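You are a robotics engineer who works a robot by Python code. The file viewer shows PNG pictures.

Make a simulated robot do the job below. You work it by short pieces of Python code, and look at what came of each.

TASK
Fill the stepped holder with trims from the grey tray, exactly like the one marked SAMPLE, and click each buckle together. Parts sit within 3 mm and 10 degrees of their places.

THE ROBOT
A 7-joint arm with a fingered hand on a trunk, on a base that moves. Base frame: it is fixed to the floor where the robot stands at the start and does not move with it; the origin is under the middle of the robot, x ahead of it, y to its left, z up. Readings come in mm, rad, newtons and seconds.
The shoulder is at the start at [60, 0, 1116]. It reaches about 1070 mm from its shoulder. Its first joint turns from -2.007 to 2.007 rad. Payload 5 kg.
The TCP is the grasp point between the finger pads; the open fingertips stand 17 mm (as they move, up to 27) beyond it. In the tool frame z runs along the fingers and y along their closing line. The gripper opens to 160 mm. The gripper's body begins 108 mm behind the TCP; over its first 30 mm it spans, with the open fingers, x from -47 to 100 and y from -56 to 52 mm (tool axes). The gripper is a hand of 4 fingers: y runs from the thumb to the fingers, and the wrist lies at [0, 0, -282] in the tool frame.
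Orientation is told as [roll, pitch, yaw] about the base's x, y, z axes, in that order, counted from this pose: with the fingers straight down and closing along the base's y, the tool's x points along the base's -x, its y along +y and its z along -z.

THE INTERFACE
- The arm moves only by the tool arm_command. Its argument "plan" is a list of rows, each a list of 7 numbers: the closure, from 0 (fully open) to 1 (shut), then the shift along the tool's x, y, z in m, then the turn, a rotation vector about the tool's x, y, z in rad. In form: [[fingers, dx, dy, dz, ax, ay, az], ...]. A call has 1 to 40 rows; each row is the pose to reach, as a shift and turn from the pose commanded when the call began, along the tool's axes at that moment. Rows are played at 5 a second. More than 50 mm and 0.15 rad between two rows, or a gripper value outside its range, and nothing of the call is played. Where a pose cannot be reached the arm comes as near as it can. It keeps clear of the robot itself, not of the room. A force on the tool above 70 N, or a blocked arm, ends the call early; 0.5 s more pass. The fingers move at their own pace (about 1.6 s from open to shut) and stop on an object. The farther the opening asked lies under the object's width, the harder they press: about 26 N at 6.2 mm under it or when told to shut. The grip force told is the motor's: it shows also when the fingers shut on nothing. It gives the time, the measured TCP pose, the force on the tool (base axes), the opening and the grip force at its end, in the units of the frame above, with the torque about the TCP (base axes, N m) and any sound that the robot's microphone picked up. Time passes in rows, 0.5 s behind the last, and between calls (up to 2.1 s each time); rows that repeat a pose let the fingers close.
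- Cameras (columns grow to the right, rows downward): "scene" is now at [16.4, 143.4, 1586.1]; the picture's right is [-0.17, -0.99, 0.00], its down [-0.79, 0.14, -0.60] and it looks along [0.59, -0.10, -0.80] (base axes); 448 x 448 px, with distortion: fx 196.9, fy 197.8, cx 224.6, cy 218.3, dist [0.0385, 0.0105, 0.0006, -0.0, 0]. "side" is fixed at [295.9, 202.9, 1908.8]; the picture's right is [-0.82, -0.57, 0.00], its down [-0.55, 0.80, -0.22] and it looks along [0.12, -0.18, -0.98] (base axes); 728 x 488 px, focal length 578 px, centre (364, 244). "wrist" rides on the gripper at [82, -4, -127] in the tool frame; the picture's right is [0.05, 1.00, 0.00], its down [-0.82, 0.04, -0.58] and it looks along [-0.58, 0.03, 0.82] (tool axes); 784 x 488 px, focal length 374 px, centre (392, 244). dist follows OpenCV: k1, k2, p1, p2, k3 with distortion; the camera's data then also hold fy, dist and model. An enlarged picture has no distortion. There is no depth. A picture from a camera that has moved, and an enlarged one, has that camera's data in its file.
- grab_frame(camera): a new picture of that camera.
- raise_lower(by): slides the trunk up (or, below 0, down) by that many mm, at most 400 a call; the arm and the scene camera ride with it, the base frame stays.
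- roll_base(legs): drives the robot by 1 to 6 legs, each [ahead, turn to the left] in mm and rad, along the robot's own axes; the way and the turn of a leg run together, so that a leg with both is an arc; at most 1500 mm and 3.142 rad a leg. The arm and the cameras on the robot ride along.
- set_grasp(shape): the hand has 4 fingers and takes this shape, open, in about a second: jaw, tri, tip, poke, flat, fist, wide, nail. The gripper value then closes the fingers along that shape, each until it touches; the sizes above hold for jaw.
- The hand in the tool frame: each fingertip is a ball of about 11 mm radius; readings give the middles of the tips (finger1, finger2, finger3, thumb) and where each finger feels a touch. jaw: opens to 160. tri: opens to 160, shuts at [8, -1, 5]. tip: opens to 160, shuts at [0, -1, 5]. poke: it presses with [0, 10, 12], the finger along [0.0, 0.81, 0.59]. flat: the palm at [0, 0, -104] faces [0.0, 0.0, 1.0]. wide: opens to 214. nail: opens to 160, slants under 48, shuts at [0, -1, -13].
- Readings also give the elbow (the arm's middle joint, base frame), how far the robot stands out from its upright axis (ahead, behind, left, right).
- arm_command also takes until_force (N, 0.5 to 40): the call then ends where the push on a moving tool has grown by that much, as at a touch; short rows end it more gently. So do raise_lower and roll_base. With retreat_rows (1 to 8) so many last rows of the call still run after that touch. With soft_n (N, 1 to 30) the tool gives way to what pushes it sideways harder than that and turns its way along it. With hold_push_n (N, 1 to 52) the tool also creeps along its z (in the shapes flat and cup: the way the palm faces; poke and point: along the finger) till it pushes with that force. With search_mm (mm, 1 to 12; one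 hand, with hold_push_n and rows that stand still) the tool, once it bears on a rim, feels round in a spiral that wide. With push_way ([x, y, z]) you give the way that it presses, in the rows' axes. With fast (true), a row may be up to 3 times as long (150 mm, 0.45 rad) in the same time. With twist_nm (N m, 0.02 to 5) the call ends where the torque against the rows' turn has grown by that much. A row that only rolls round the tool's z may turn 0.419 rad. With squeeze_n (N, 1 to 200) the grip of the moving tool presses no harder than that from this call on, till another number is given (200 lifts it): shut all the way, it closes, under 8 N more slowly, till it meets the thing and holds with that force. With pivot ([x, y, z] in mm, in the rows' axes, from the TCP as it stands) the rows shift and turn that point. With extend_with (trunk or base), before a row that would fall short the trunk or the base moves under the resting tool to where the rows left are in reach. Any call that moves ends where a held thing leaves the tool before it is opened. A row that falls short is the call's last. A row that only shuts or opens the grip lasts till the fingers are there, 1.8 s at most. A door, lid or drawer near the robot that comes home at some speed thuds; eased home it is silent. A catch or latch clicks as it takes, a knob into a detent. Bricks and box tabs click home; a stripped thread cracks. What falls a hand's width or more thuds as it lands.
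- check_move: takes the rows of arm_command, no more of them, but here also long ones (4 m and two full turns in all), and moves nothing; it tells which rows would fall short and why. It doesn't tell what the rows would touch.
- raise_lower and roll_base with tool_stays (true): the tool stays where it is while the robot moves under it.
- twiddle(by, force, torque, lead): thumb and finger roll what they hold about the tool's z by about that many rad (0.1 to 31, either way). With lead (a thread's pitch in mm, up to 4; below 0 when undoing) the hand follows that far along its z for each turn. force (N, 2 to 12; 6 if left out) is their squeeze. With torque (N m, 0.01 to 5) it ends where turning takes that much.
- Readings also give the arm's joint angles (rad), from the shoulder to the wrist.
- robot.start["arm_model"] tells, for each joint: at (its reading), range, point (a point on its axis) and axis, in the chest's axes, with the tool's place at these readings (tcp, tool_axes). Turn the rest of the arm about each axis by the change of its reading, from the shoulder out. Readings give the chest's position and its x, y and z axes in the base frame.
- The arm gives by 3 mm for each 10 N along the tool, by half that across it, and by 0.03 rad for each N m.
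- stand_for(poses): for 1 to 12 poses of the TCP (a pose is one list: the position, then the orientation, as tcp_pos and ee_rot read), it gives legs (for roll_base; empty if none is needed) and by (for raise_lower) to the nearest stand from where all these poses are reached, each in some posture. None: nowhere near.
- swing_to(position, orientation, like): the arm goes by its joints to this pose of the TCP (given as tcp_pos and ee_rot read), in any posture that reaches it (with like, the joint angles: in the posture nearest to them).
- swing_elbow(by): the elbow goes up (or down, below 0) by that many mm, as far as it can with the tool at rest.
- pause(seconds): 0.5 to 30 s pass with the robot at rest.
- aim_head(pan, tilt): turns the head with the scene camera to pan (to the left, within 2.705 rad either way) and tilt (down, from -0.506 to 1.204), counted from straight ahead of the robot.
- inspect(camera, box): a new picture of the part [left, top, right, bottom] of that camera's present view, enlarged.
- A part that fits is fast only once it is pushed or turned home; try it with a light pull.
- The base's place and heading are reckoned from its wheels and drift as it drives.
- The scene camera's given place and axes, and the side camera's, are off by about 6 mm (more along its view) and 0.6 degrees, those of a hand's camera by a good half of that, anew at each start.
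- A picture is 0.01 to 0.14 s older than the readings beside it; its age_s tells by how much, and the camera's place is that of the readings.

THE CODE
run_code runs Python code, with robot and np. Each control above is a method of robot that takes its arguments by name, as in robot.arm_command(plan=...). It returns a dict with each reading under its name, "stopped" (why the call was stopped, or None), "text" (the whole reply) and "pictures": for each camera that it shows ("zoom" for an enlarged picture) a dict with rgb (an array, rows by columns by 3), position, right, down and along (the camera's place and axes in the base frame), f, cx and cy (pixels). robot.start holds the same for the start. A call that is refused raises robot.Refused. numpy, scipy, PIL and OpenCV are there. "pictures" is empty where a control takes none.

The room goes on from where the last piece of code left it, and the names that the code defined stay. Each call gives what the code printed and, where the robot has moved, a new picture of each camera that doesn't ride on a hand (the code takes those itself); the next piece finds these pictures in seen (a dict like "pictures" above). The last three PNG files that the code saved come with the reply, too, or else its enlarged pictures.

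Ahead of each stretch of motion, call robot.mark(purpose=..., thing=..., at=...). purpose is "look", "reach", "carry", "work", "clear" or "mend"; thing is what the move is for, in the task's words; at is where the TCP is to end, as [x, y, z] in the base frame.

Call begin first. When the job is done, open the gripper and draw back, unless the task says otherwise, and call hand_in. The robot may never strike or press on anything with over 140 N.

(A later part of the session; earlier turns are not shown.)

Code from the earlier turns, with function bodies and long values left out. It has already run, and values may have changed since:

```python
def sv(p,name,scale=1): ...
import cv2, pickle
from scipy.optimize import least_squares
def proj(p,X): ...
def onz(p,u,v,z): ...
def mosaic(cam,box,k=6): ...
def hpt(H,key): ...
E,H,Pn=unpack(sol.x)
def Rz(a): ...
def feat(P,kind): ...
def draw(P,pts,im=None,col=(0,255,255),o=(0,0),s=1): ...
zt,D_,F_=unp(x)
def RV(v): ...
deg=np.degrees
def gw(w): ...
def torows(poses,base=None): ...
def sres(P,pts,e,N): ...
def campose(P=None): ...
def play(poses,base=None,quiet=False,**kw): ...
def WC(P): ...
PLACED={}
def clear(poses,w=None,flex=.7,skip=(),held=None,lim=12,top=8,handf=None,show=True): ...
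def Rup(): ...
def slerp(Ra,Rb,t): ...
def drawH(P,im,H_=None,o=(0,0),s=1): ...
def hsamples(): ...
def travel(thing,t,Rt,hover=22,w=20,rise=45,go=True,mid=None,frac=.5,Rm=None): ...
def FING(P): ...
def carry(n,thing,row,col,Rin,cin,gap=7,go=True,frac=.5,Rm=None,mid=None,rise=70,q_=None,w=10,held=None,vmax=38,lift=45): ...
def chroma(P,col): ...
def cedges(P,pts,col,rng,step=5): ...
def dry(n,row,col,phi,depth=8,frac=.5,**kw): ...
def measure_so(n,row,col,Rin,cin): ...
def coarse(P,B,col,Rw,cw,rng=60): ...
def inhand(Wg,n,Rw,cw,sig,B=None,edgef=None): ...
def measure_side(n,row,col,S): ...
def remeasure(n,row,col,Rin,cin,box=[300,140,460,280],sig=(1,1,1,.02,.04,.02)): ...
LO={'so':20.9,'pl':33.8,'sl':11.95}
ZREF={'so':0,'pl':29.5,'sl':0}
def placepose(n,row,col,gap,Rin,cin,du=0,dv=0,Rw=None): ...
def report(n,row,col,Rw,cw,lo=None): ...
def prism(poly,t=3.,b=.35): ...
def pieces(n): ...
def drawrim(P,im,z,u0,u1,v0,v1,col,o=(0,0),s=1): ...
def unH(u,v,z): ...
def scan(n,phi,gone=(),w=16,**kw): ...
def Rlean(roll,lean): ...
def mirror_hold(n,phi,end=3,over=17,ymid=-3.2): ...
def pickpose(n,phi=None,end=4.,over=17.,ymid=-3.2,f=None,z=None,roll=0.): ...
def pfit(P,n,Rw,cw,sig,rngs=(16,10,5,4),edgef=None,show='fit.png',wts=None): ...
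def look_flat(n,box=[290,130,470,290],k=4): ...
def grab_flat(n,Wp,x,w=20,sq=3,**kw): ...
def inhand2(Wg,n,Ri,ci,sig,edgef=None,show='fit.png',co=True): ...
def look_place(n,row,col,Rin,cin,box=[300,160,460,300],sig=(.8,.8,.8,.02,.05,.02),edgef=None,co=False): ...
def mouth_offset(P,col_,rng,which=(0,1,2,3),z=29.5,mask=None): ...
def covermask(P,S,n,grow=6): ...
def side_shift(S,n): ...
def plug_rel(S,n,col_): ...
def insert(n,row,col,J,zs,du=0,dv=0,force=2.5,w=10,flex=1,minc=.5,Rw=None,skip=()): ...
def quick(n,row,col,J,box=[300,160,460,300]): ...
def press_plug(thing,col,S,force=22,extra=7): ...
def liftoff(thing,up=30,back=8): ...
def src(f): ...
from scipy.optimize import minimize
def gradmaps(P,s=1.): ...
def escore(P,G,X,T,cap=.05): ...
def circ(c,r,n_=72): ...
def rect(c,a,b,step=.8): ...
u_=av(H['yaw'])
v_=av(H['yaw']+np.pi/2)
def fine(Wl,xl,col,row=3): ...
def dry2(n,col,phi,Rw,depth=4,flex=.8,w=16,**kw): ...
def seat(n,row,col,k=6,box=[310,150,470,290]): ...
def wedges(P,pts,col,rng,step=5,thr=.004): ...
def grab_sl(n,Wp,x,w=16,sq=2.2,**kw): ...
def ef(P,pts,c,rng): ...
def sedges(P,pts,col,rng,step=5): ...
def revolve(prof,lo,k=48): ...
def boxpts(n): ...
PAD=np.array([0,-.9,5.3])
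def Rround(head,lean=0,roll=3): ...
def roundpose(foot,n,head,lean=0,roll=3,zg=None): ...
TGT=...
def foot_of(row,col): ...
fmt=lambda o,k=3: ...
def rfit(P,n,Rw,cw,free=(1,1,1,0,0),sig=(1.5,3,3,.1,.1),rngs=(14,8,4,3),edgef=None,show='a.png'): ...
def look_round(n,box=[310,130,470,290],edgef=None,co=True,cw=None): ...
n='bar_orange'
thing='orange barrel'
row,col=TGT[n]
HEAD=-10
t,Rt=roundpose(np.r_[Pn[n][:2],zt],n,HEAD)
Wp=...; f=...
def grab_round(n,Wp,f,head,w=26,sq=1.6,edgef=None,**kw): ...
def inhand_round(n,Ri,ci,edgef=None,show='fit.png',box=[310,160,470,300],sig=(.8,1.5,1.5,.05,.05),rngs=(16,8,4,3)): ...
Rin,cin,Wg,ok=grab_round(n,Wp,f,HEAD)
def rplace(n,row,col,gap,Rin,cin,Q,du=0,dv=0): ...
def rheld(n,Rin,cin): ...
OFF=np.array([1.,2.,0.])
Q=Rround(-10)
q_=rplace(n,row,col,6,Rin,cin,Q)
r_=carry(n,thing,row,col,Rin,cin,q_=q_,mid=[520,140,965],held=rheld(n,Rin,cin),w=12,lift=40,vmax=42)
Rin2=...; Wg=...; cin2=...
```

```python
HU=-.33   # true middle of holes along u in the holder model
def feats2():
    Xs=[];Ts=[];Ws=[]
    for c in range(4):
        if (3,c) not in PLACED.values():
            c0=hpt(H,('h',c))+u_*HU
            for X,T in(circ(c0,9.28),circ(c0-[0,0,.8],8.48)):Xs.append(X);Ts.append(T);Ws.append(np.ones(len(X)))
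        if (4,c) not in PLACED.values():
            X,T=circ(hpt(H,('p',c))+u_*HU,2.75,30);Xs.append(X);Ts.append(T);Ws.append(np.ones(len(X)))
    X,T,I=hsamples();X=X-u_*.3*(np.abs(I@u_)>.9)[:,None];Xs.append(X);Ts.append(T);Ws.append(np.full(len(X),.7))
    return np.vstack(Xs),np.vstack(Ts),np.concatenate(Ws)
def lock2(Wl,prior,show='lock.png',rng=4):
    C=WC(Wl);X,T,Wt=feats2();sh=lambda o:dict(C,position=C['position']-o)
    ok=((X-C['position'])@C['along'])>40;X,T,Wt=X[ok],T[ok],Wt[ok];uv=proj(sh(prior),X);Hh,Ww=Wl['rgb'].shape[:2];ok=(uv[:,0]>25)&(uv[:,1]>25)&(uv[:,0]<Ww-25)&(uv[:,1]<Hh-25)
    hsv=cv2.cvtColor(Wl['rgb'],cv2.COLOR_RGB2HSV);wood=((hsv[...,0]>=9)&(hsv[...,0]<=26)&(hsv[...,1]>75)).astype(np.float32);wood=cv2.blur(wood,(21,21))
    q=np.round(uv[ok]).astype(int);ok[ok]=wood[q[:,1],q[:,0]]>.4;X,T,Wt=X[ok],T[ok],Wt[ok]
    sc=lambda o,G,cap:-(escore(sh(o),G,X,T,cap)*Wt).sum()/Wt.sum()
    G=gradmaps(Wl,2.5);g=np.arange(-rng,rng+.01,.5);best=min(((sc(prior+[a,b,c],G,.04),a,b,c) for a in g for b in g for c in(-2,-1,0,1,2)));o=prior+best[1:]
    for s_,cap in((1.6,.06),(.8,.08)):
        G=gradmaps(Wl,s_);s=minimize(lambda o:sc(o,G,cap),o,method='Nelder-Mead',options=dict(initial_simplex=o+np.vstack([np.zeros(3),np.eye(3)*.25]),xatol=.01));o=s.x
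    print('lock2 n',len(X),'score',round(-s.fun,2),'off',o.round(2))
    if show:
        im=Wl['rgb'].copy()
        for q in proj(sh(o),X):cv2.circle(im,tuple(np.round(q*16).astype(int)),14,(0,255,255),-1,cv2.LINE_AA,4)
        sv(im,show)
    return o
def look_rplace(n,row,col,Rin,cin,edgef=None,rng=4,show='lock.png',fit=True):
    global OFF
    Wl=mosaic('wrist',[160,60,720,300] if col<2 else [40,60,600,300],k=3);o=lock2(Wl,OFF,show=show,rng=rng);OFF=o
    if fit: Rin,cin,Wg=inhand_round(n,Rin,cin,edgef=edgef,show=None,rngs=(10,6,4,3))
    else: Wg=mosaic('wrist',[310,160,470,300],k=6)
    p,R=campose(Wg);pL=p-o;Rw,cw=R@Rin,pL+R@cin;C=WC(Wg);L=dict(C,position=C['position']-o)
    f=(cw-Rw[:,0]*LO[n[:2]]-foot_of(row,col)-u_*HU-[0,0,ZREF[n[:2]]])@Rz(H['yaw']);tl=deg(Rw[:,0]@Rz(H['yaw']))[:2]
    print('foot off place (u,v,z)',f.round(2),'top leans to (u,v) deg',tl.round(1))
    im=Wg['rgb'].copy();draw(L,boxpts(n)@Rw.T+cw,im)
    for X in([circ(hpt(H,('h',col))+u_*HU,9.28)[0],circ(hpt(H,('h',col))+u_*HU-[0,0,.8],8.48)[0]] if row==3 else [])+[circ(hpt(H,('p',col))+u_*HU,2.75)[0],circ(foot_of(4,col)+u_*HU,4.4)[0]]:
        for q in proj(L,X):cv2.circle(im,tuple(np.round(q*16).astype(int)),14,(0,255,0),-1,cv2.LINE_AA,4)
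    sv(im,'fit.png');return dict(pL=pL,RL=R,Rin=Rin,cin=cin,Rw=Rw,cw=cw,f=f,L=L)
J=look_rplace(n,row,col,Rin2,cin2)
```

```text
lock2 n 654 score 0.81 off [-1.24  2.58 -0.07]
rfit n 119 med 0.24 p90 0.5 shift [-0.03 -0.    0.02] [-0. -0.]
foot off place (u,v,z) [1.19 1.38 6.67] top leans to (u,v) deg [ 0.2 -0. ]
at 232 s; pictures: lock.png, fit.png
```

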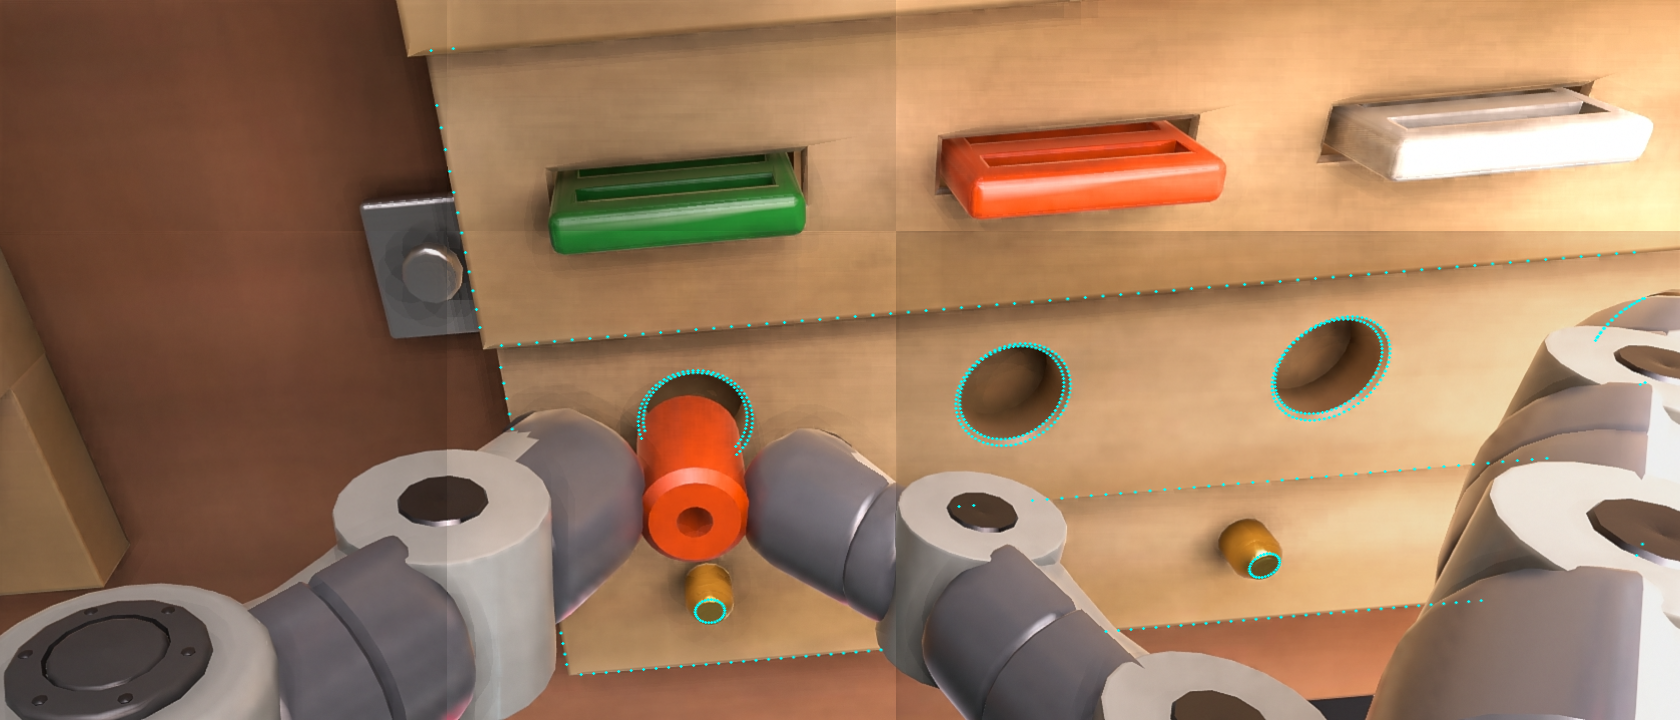

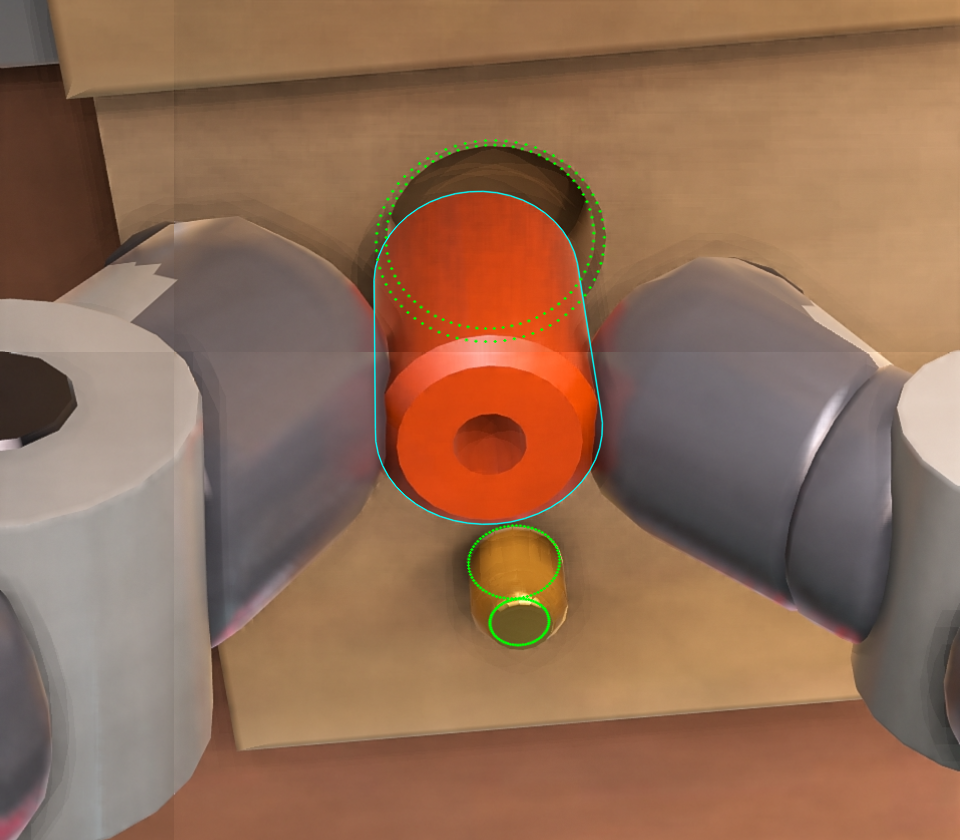

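```python
def rinsert(n,row,col,J,zs,du=0,dv=0,force=2.5,w=12,fr=None):
    pL,RL=J['pL'],J['RL'];q,Q=rplace(n,row,col,0,J['Rin'],J['cin'],RL,du=HU+du,dv=dv);ps=[(q+[0,0,z],Q,1.) for z in zs]
    o=clear(ps,w=w,flex=.7,skip=(n,'peg%d'%col),top=4);c=robot.check_move(plan=torows(ps,(pL,RL)))['text'].split('fingertips at')[0].strip()
    if (o and o[0][1][0]<.3) or not c.startswith('every'): print('NOT MOVED',c);return None
    return play(ps,(pL,RL),until_force=force)
r_=rinsert(n,row,col,J,[4,1.5,-.8,-2.6,-3.8],du=.3,dv=.4)
M=look_rplace(n,row,col,J['Rin'],J['cin'],show=None,rng=2.5)
```

```text
clear: nails/step3 1.4@4, thumb/step3 3.7@4, finger/step3 5.7@4, thumb/step2 6.0@4
time_s: 233.3 | tcp_pos: [532.0, 366.0, 907.3] | ee_rot: [0.055, -0.001, 2.965] | wrist_force: [-0.1, 0.4, 1.0] | ft_torque: [-0.02, 0.01, -0.01] | width: 13.0 | grip_force: 1.6 | fingertips: [[30.7, 115.3, -5.7], [-0.2, 16.7, 5.9], [-30.7, 117.1, -9.3], [0.4, -19.9, 4.8]] | touch: [-, [-0.3, 7.9, 5.7], -, [0.4, -8.2, 4.5]] | joint angles: [-0.016, 0.96, 1.042, 1.548, 2.663, -1.435, 0.264] | joints allow a turn about the tool's z of: [2.967, -4.189]
   rows 5 miss [ 0.36  2.92 -0.41] [-0.05 -0.13 -0.07] stopped None
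lock2 n 550 score 0.84 off [-0.83  1.53 -0.42]
rfit n 116 med 0.51 p90 2.87 shift [ 0.08 -0.03  0.24] [2.4 0.2]
foot off place (u,v,z) [-0.31 -0.55 -4.28] top leans to (u,v) deg [2.3 0.2]
at 233 s; pictures: scene, side, fit.png
```

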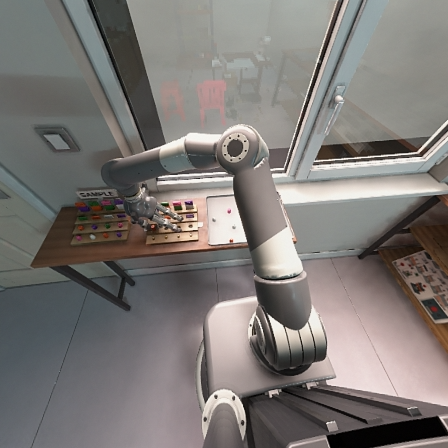

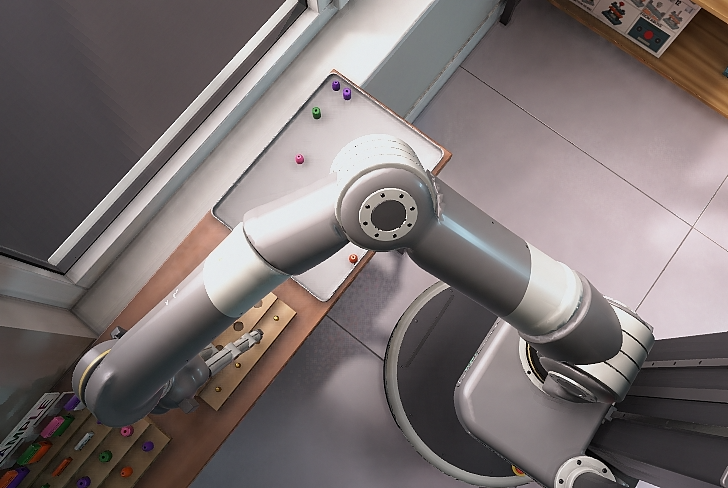

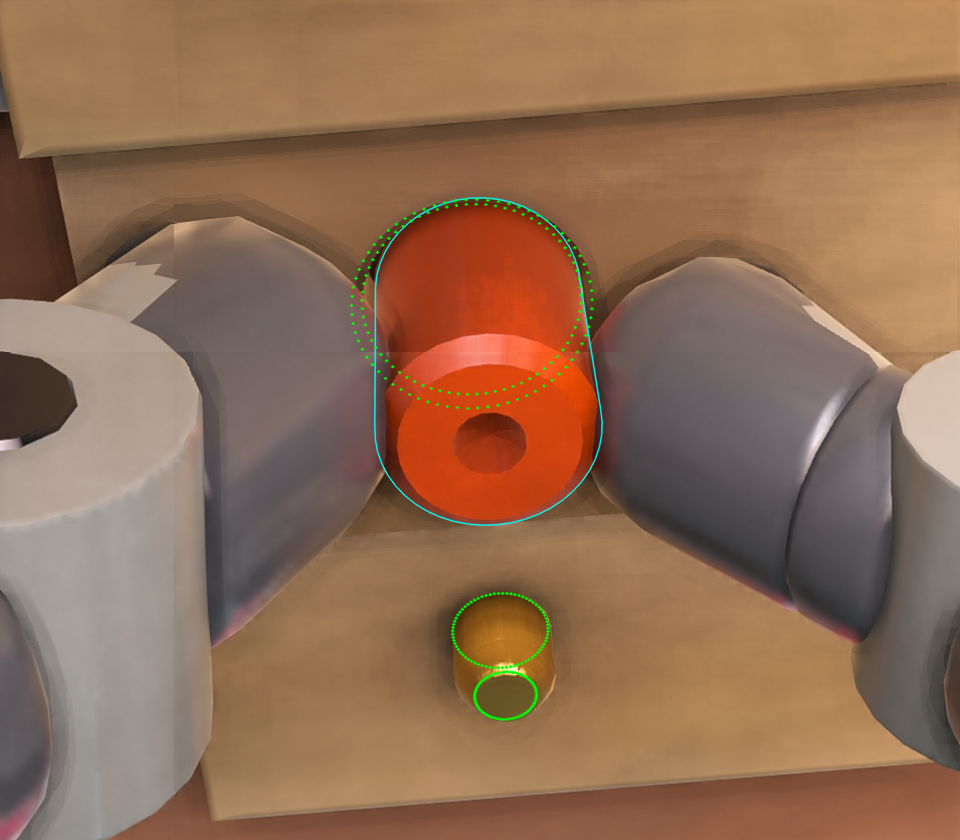

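```python
def rrelease(thing,w_open=24,up=24):
    p,R=campose();e=p+[0,0,up];robot.mark(purpose='clear',thing=thing,at=list(map(float,e)));g=gw(w_open)
    return play([(p,R,g),(p+[0,0,up*.15],R,g),(p+[0,0,up*.55],R,g),(e,R,g)],(p,R),quiet=True)
def rseat(n,row,col,box=[310,140,470,290],depth=10):
    Wl=mosaic('wrist',[160,60,720,300] if col<2 else [40,60,600,300],k=3);o=lock2(Wl,OFF,show=None,rng=3)
    Wg=mosaic('wrist',box,k=6);C=WC(Wg);L=dict(C,position=C['position']-o);im=Wg['rgb'].copy()
    B=boxpts(n)@Rup().T+foot_of(row,col)+u_*HU+[0,0,LO[n[:2]]-depth];draw(L,B,im);draw(L,B[-48:],im);sv(im,'seat.png')
PLACED[n]=(row,col);r_=rrelease(thing);print(r_.get('heard'));rseat(n,row,col)
```

```text
rows 4 miss [-0.59  2.47 -0.62] [-0.03  0.01  0.12] stopped None
None
lock2 n 719 score 0.87 off [-2.25  2.43 -0.95]
at 235 s; pictures: scene, side, seat.png
```

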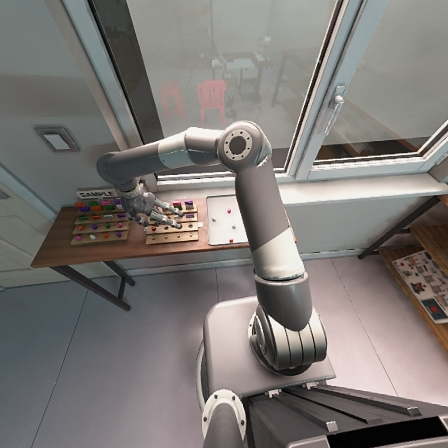

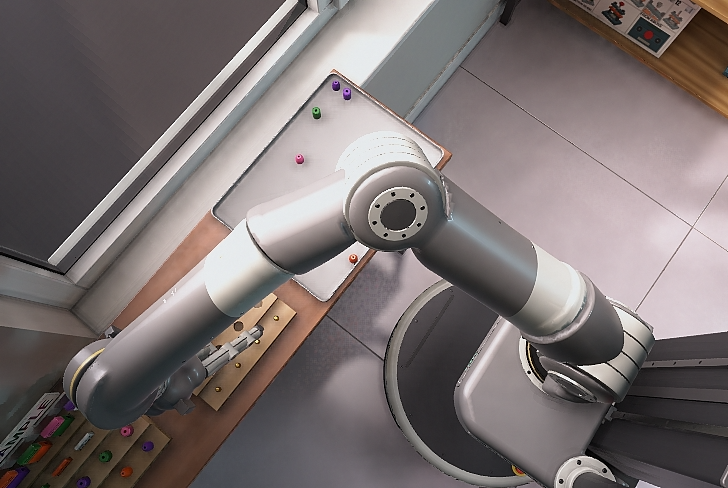

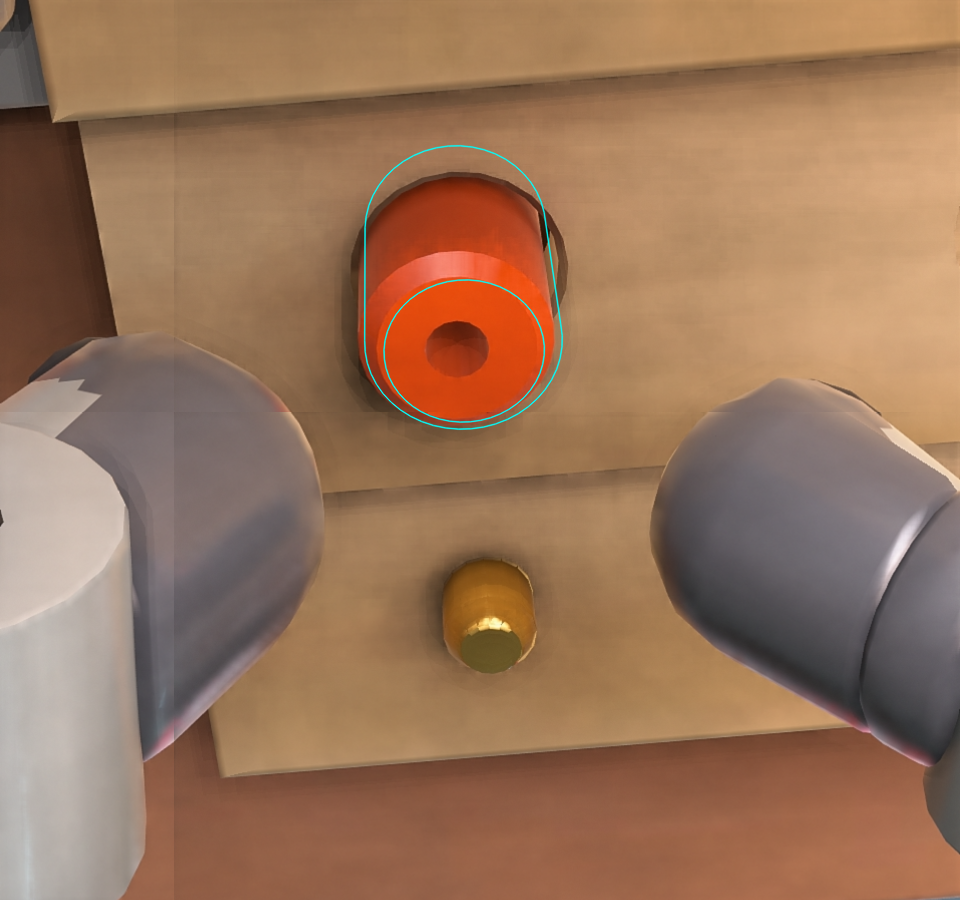

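```python
def fetch(nn,th,head,mid1,mid2,w=26,edgef=None,gap=6):
    global n,thing,row,col,Wp,f,Rin,cin,Wg,J,r_
    n,thing=nn,th;row,col=TGT[n];t,Rt=roundpose(np.r_[Pn[n][:2],zt],n,head)
    r_=travel(thing,t,Rt,w=w,hover=22,mid=mid1)
    if not r_: return
    Wp,f=look_round(n,edgef=edgef);e,N=rfit.last
    if len(e)<120 or np.abs(f-np.r_[Pn[n][:2],zt]).max()>4.5: print('CHECK FIT');return
    Rin,cin,Wg,ok=grab_round(n,Wp,f,head,w=w,edgef=edgef)
    if not ok: return
    q_=rplace(n,row,col,gap,Rin,cin,Rround(-10),du=HU)
    r_=carry(n,thing,row,col,Rin,cin,q_=q_,mid=mid2,held=rheld(n,Rin,cin),w=12,lift=40,vmax=42)
    if r_: J=look_rplace(n,row,col,Rin,cin,edgef=edgef,show=None)
OFF=np.array([-1.2,2.2,-.4])
fetch('bar_pink','pink barrel',-10,[535,170,965],[540,110,955])
```

```text
clear: > 12
   11 every row is in reach
time_s: 238.1 | tcp_pos: [591.6, 25.3, 910.7] | ee_rot: [0.055, 0.0, 2.969] | wrist_force: [-0.2, -0.1, 0.4] | ft_torque: [-0.01, 0.02, 0.01] | width: 23.6 | grip_force: 0.0 | fingertips: [[29.2, 125.4, -15.5], [-0.2, 22.7, 7.6], [-30.4, 123.7, -14.1], [-0.3, -25.4, 3.8]] | joint angles: [0.752, 0.897, 1.171, 1.817, 2.555, -1.358, -0.23] | joints allow a turn about the tool's z of: [3.491, -3.84]
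   rows 11 miss [ 3.89 -0.35 -0.48] [-0.15  0.03  0.11] stopped None
rfit n 164 med 0.24 p90 0.26 shift [-1.46 -0.1   0.98] []
  foot [585.36  27.82 863.09] from map [-2.45  1.56 -1.46]
time_s: 240.3 | tcp_pos: [586.7, 27.3, 890.7] | ee_rot: [0.055, 0.002, 2.967] | wrist_force: [-0.2, 0.0, -0.1] | mean force: [-0.14, 0.4, 0.02] | ft_torque: [-0.02, 0.0, -0.02] | width: 12.2 | grip_force: 1.6 | fingertips: [[30.1, 121.4, -12.4], [0.1, 16.4, 6.0], [-30.3, 120.9, -12.2], [-0.4, -19.8, 4.0]] | touch: [-, [-0.4, 6.9, 6.2], -, [-0.5, -8.0, 5.1]] | joint angles: [0.747, 0.911, 1.148, 1.848, 2.508, -1.312, -0.216] | joints allow a turn about the tool's z of: [3.491, -3.84]
   rows 6 miss [1.45 0.09 2.98] [-0.17 -0.09 -0.  ] stopped None
rfit n 123 med 0.25 p90 0.48 shift [-2.04 -0.01 -0.98] [0.9 1.5]
  off plan [ 0.98 -0.21  2.03] touch
  clear: > 12
   9 every row is in reach
time_s: 242.6 | tcp_pos: [519.1, 210.6, 917.8] | ee_rot: [0.055, 0.002, 2.967] | wrist_force: [0.7, 0.9, -0.2] | ft_torque: [0.02, -0.01, -0.02] | width: 12.3 | grip_force: 1.8 | fingertips: [[30.1, 118.6, -8.6], [0.1, 16.4, 6.0], [-30.1, 114.7, -6.3], [-0.4, -19.8, 4.0]] | touch: [-, [-0.3, 6.9, 5.2], -, [0.4, -7.8, 5.5]] | joint angles: [0.403, 0.813, 1.159, 1.892, 2.618, -1.306, 0.108] | joints allow a turn about the tool's z of: [3.142, -4.189]
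   rows 9 miss [ 0.44  0.31 -0.65] [-0.17 -0.09 -0.  ] stopped None
lock2 n 619 score 0.87 off [-1.55  1.52 -0.09]
rfit n 123 med 0.24 p90 0.5 shift [-0.32 -0.01  0.15] [-0.4  0.2]
foot off place (u,v,z) [-1.23  0.61  5.67] top leans to (u,v) deg [0.4 1.8]
at 243 s; pictures: scene, side, a.png, g.png, fit.png
```

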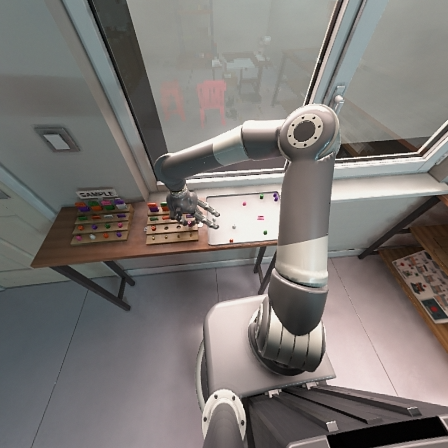

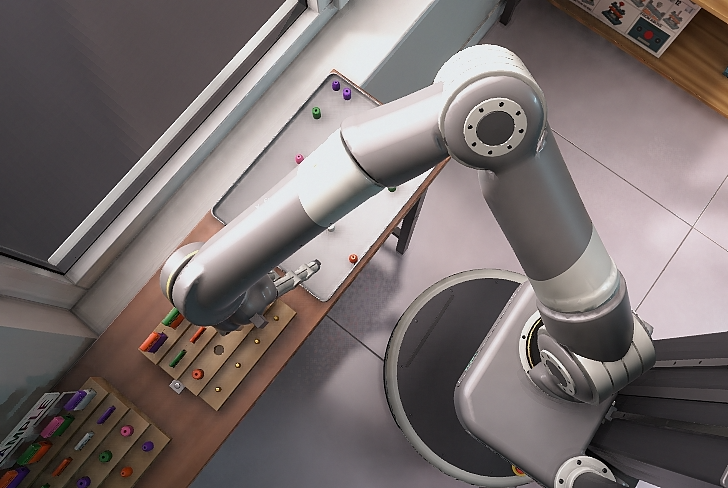

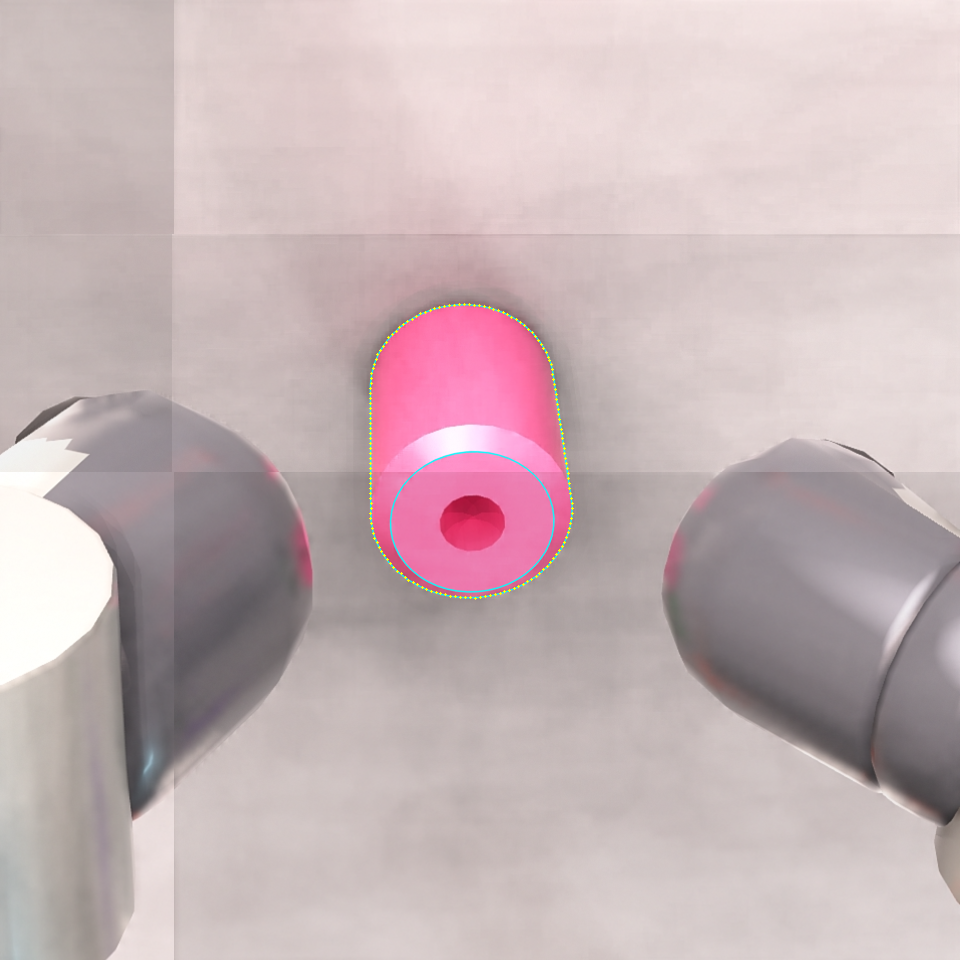

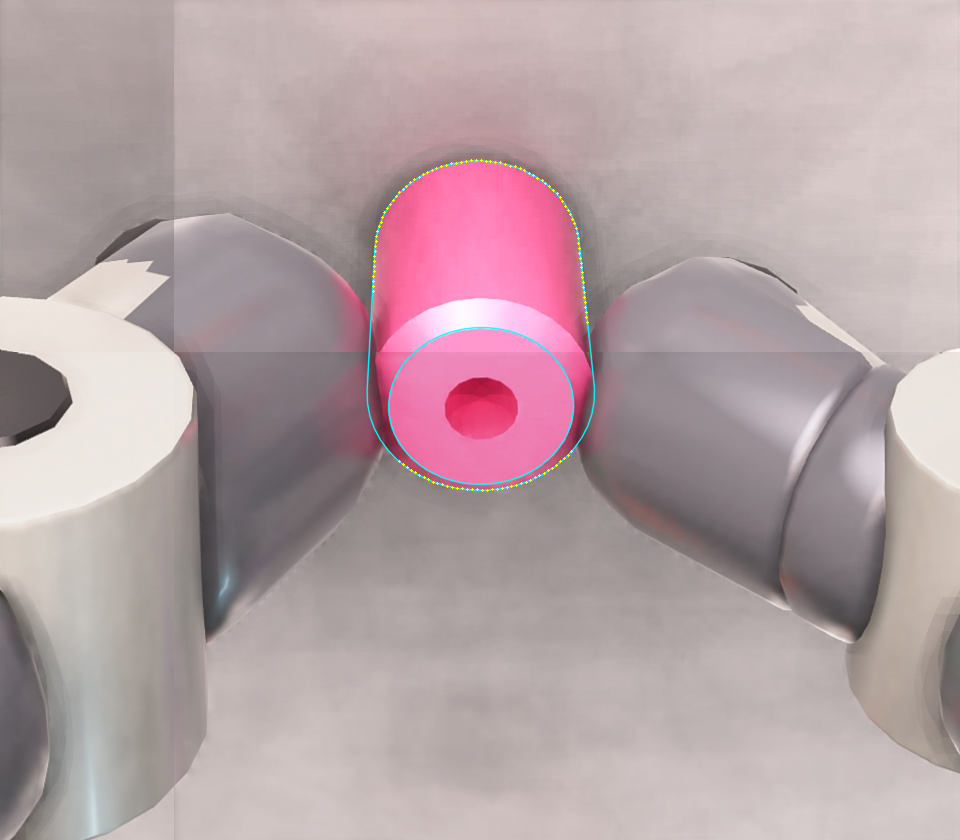

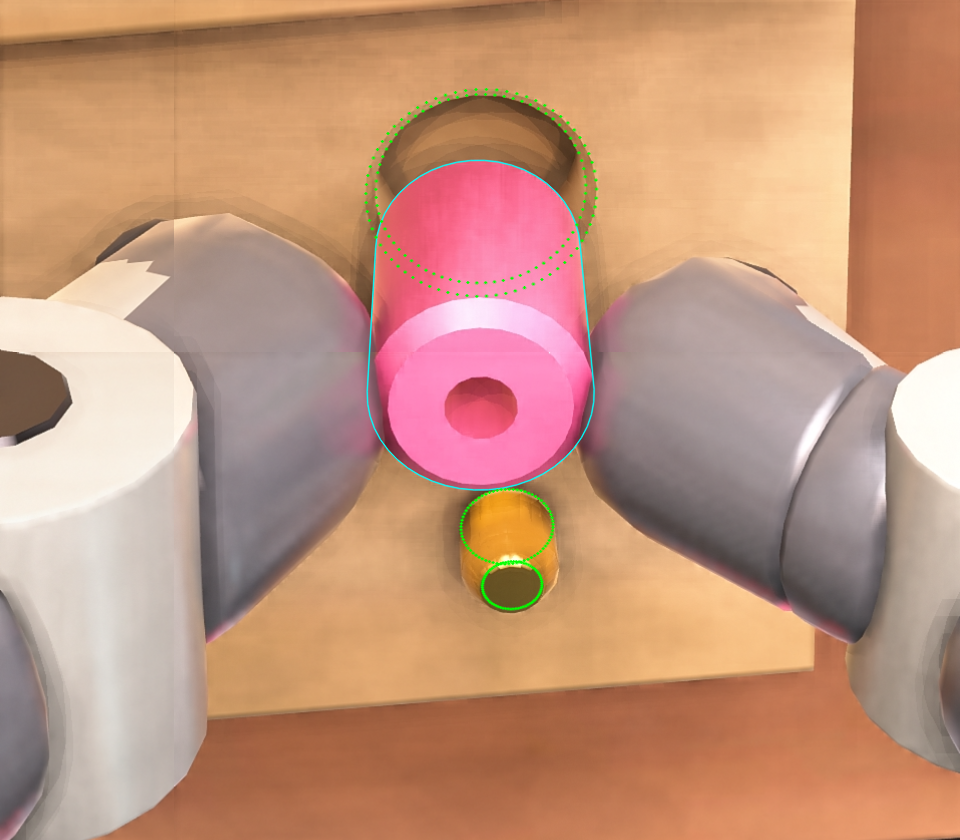

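```python
r_=rinsert(n,row,col,J,[3.2,.8,-1.5,-3.6,-5.2],du=-.3,dv=.25)
M=look_rplace(n,row,col,J['Rin'],J['cin'],show=None,rng=2.5,fit=False)
```

```text
clear: nails/step3 1.7@4, thumb/step3 4.0@4, finger/step3 6.0@4, thumb/step2 8.4@4
time_s: 244.0 | tcp_pos: [520.6, 211.8, 907.7] | ee_rot: [0.055, 0.002, 2.967] | wrist_force: [-0.1, 0.0, 0.2] | ft_torque: [0.0, -0.02, 0.05] | width: 12.0 | grip_force: 1.2 | fingertips: [[30.1, 118.6, -8.6], [-0.5, 15.6, 6.0], [-30.1, 114.7, -6.3], [-0.8, -19.3, 3.9]] | touch: [-, [0.8, 6.5, 6.2], -, [-0.4, -7.6, 4.6]] | joint angles: [0.394, 0.831, 1.14, 1.892, 2.59, -1.286, 0.108] | joints allow a turn about the tool's z of: [3.142, -4.189]
   rows 5 miss [ 1.03  3.36 -0.27] [-0.11  0.09  0.07] stopped None
lock2 n 484 score 0.84 off [-1.04  1.42 -0.87]
foot off place (u,v,z) [ 1.28 -0.43 -5.83] top leans to (u,v) deg [0.4 1.8]
at 244 s; pictures: scene, side, fit.png
```

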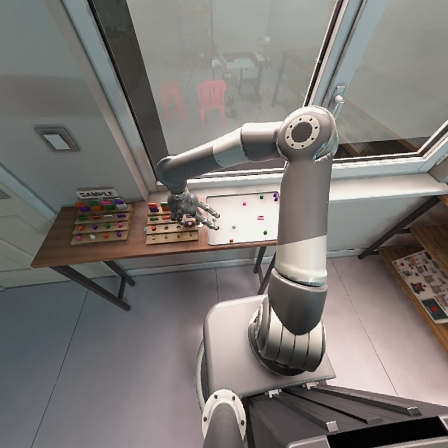

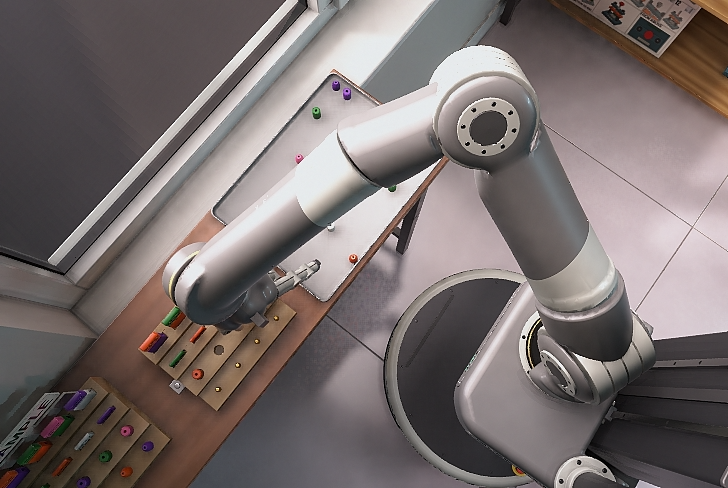

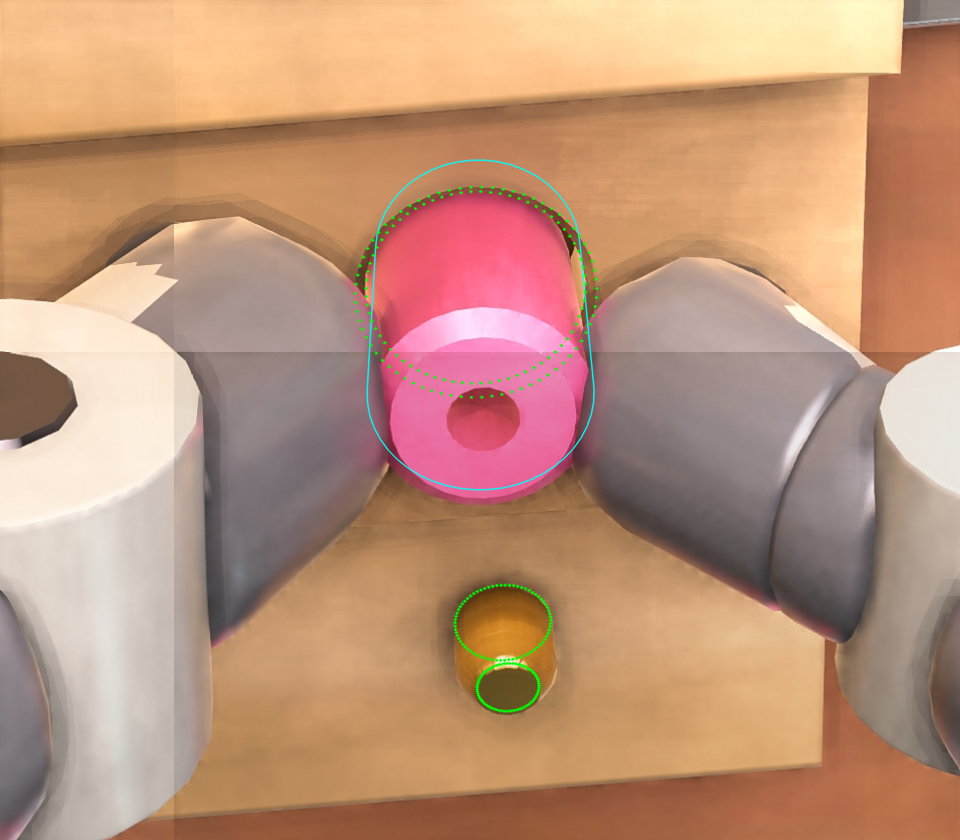

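```python
PLACED[n]=(row,col);r_=rrelease(thing);print(r_.get('heard'));rseat(n,row,col)
```

```text
rows 4 miss [-0.37  1.8   0.93] [0.   0.07 0.02] stopped None
None
lock2 n 589 score 0.86 off [-0.19  2.87  0.29]
at 246 s; pictures: scene, side, seat.png
```

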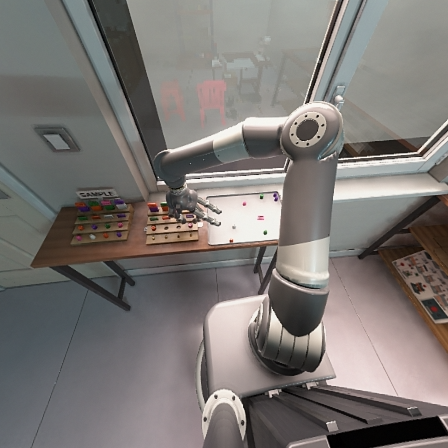

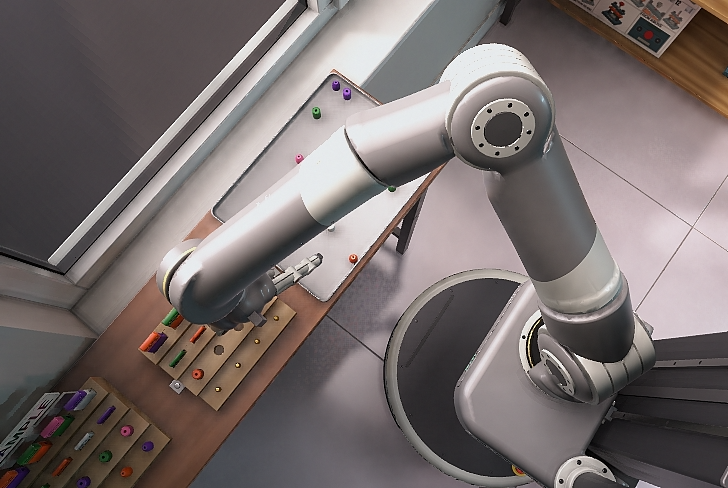

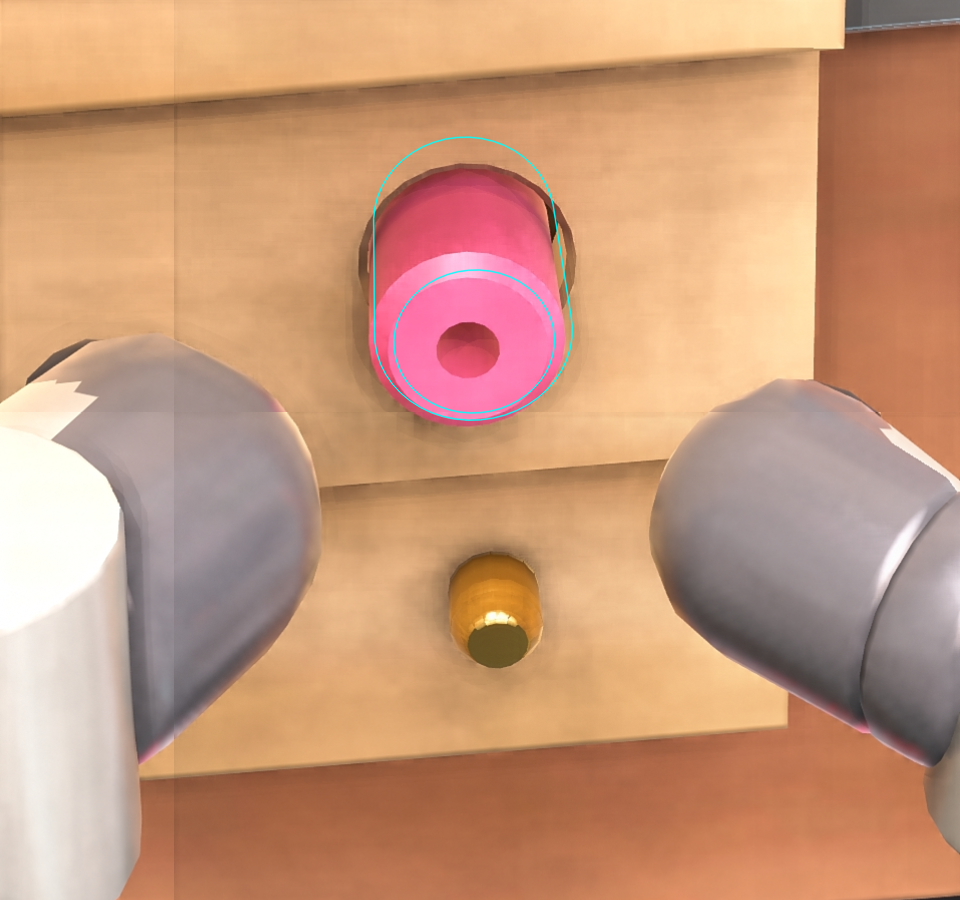

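```python
n='bar_green';thing='green barrel';row,col=TGT[n]
t,Rt=roundpose(np.r_[Pn[n][:2],zt],n,-10)
r_=travel(thing,t,Rt,w=26,hover=22,mid=[570,30,960])
if r_:
    Wp,f=look_round(n);Wc=mosaic('wrist',[380,60,784,330],k=4);sv(Wc['rgb'],'b.png')
```

```text
clear: > 12
   12 every row is in reach
time_s: 248.9 | tcp_pos: [651.7, -149.6, 908.2] | ee_rot: [0.047, -0.003, 2.971] | wrist_force: [-1.0, 0.6, -0.3] | ft_torque: [0.02, -0.03, 0.03] | width: 24.8 | grip_force: 0.1 | fingertips: [[30.0, 123.6, -13.6], [-0.3, 22.9, 6.7], [-30.5, 123.0, -12.6], [0.2, -24.6, 4.3]] | joint angles: [0.93, 1.035, 1.155, 1.543, 2.546, -1.496, -0.555] | joints allow a turn about the tool's z of: [3.84, -3.316]
   rows 12 miss [ 2.25  0.01 -2.98] [0.33 0.12 0.23] stopped None
rfit n 142 med 0.22 p90 0.48 shift [-2.32  0.02  1.49] []
  foot [ 647.79 -148.93  862.23] from map [-1.76  0.06 -2.32]
at 249 s; pictures: scene, side, a.png, b.png
```

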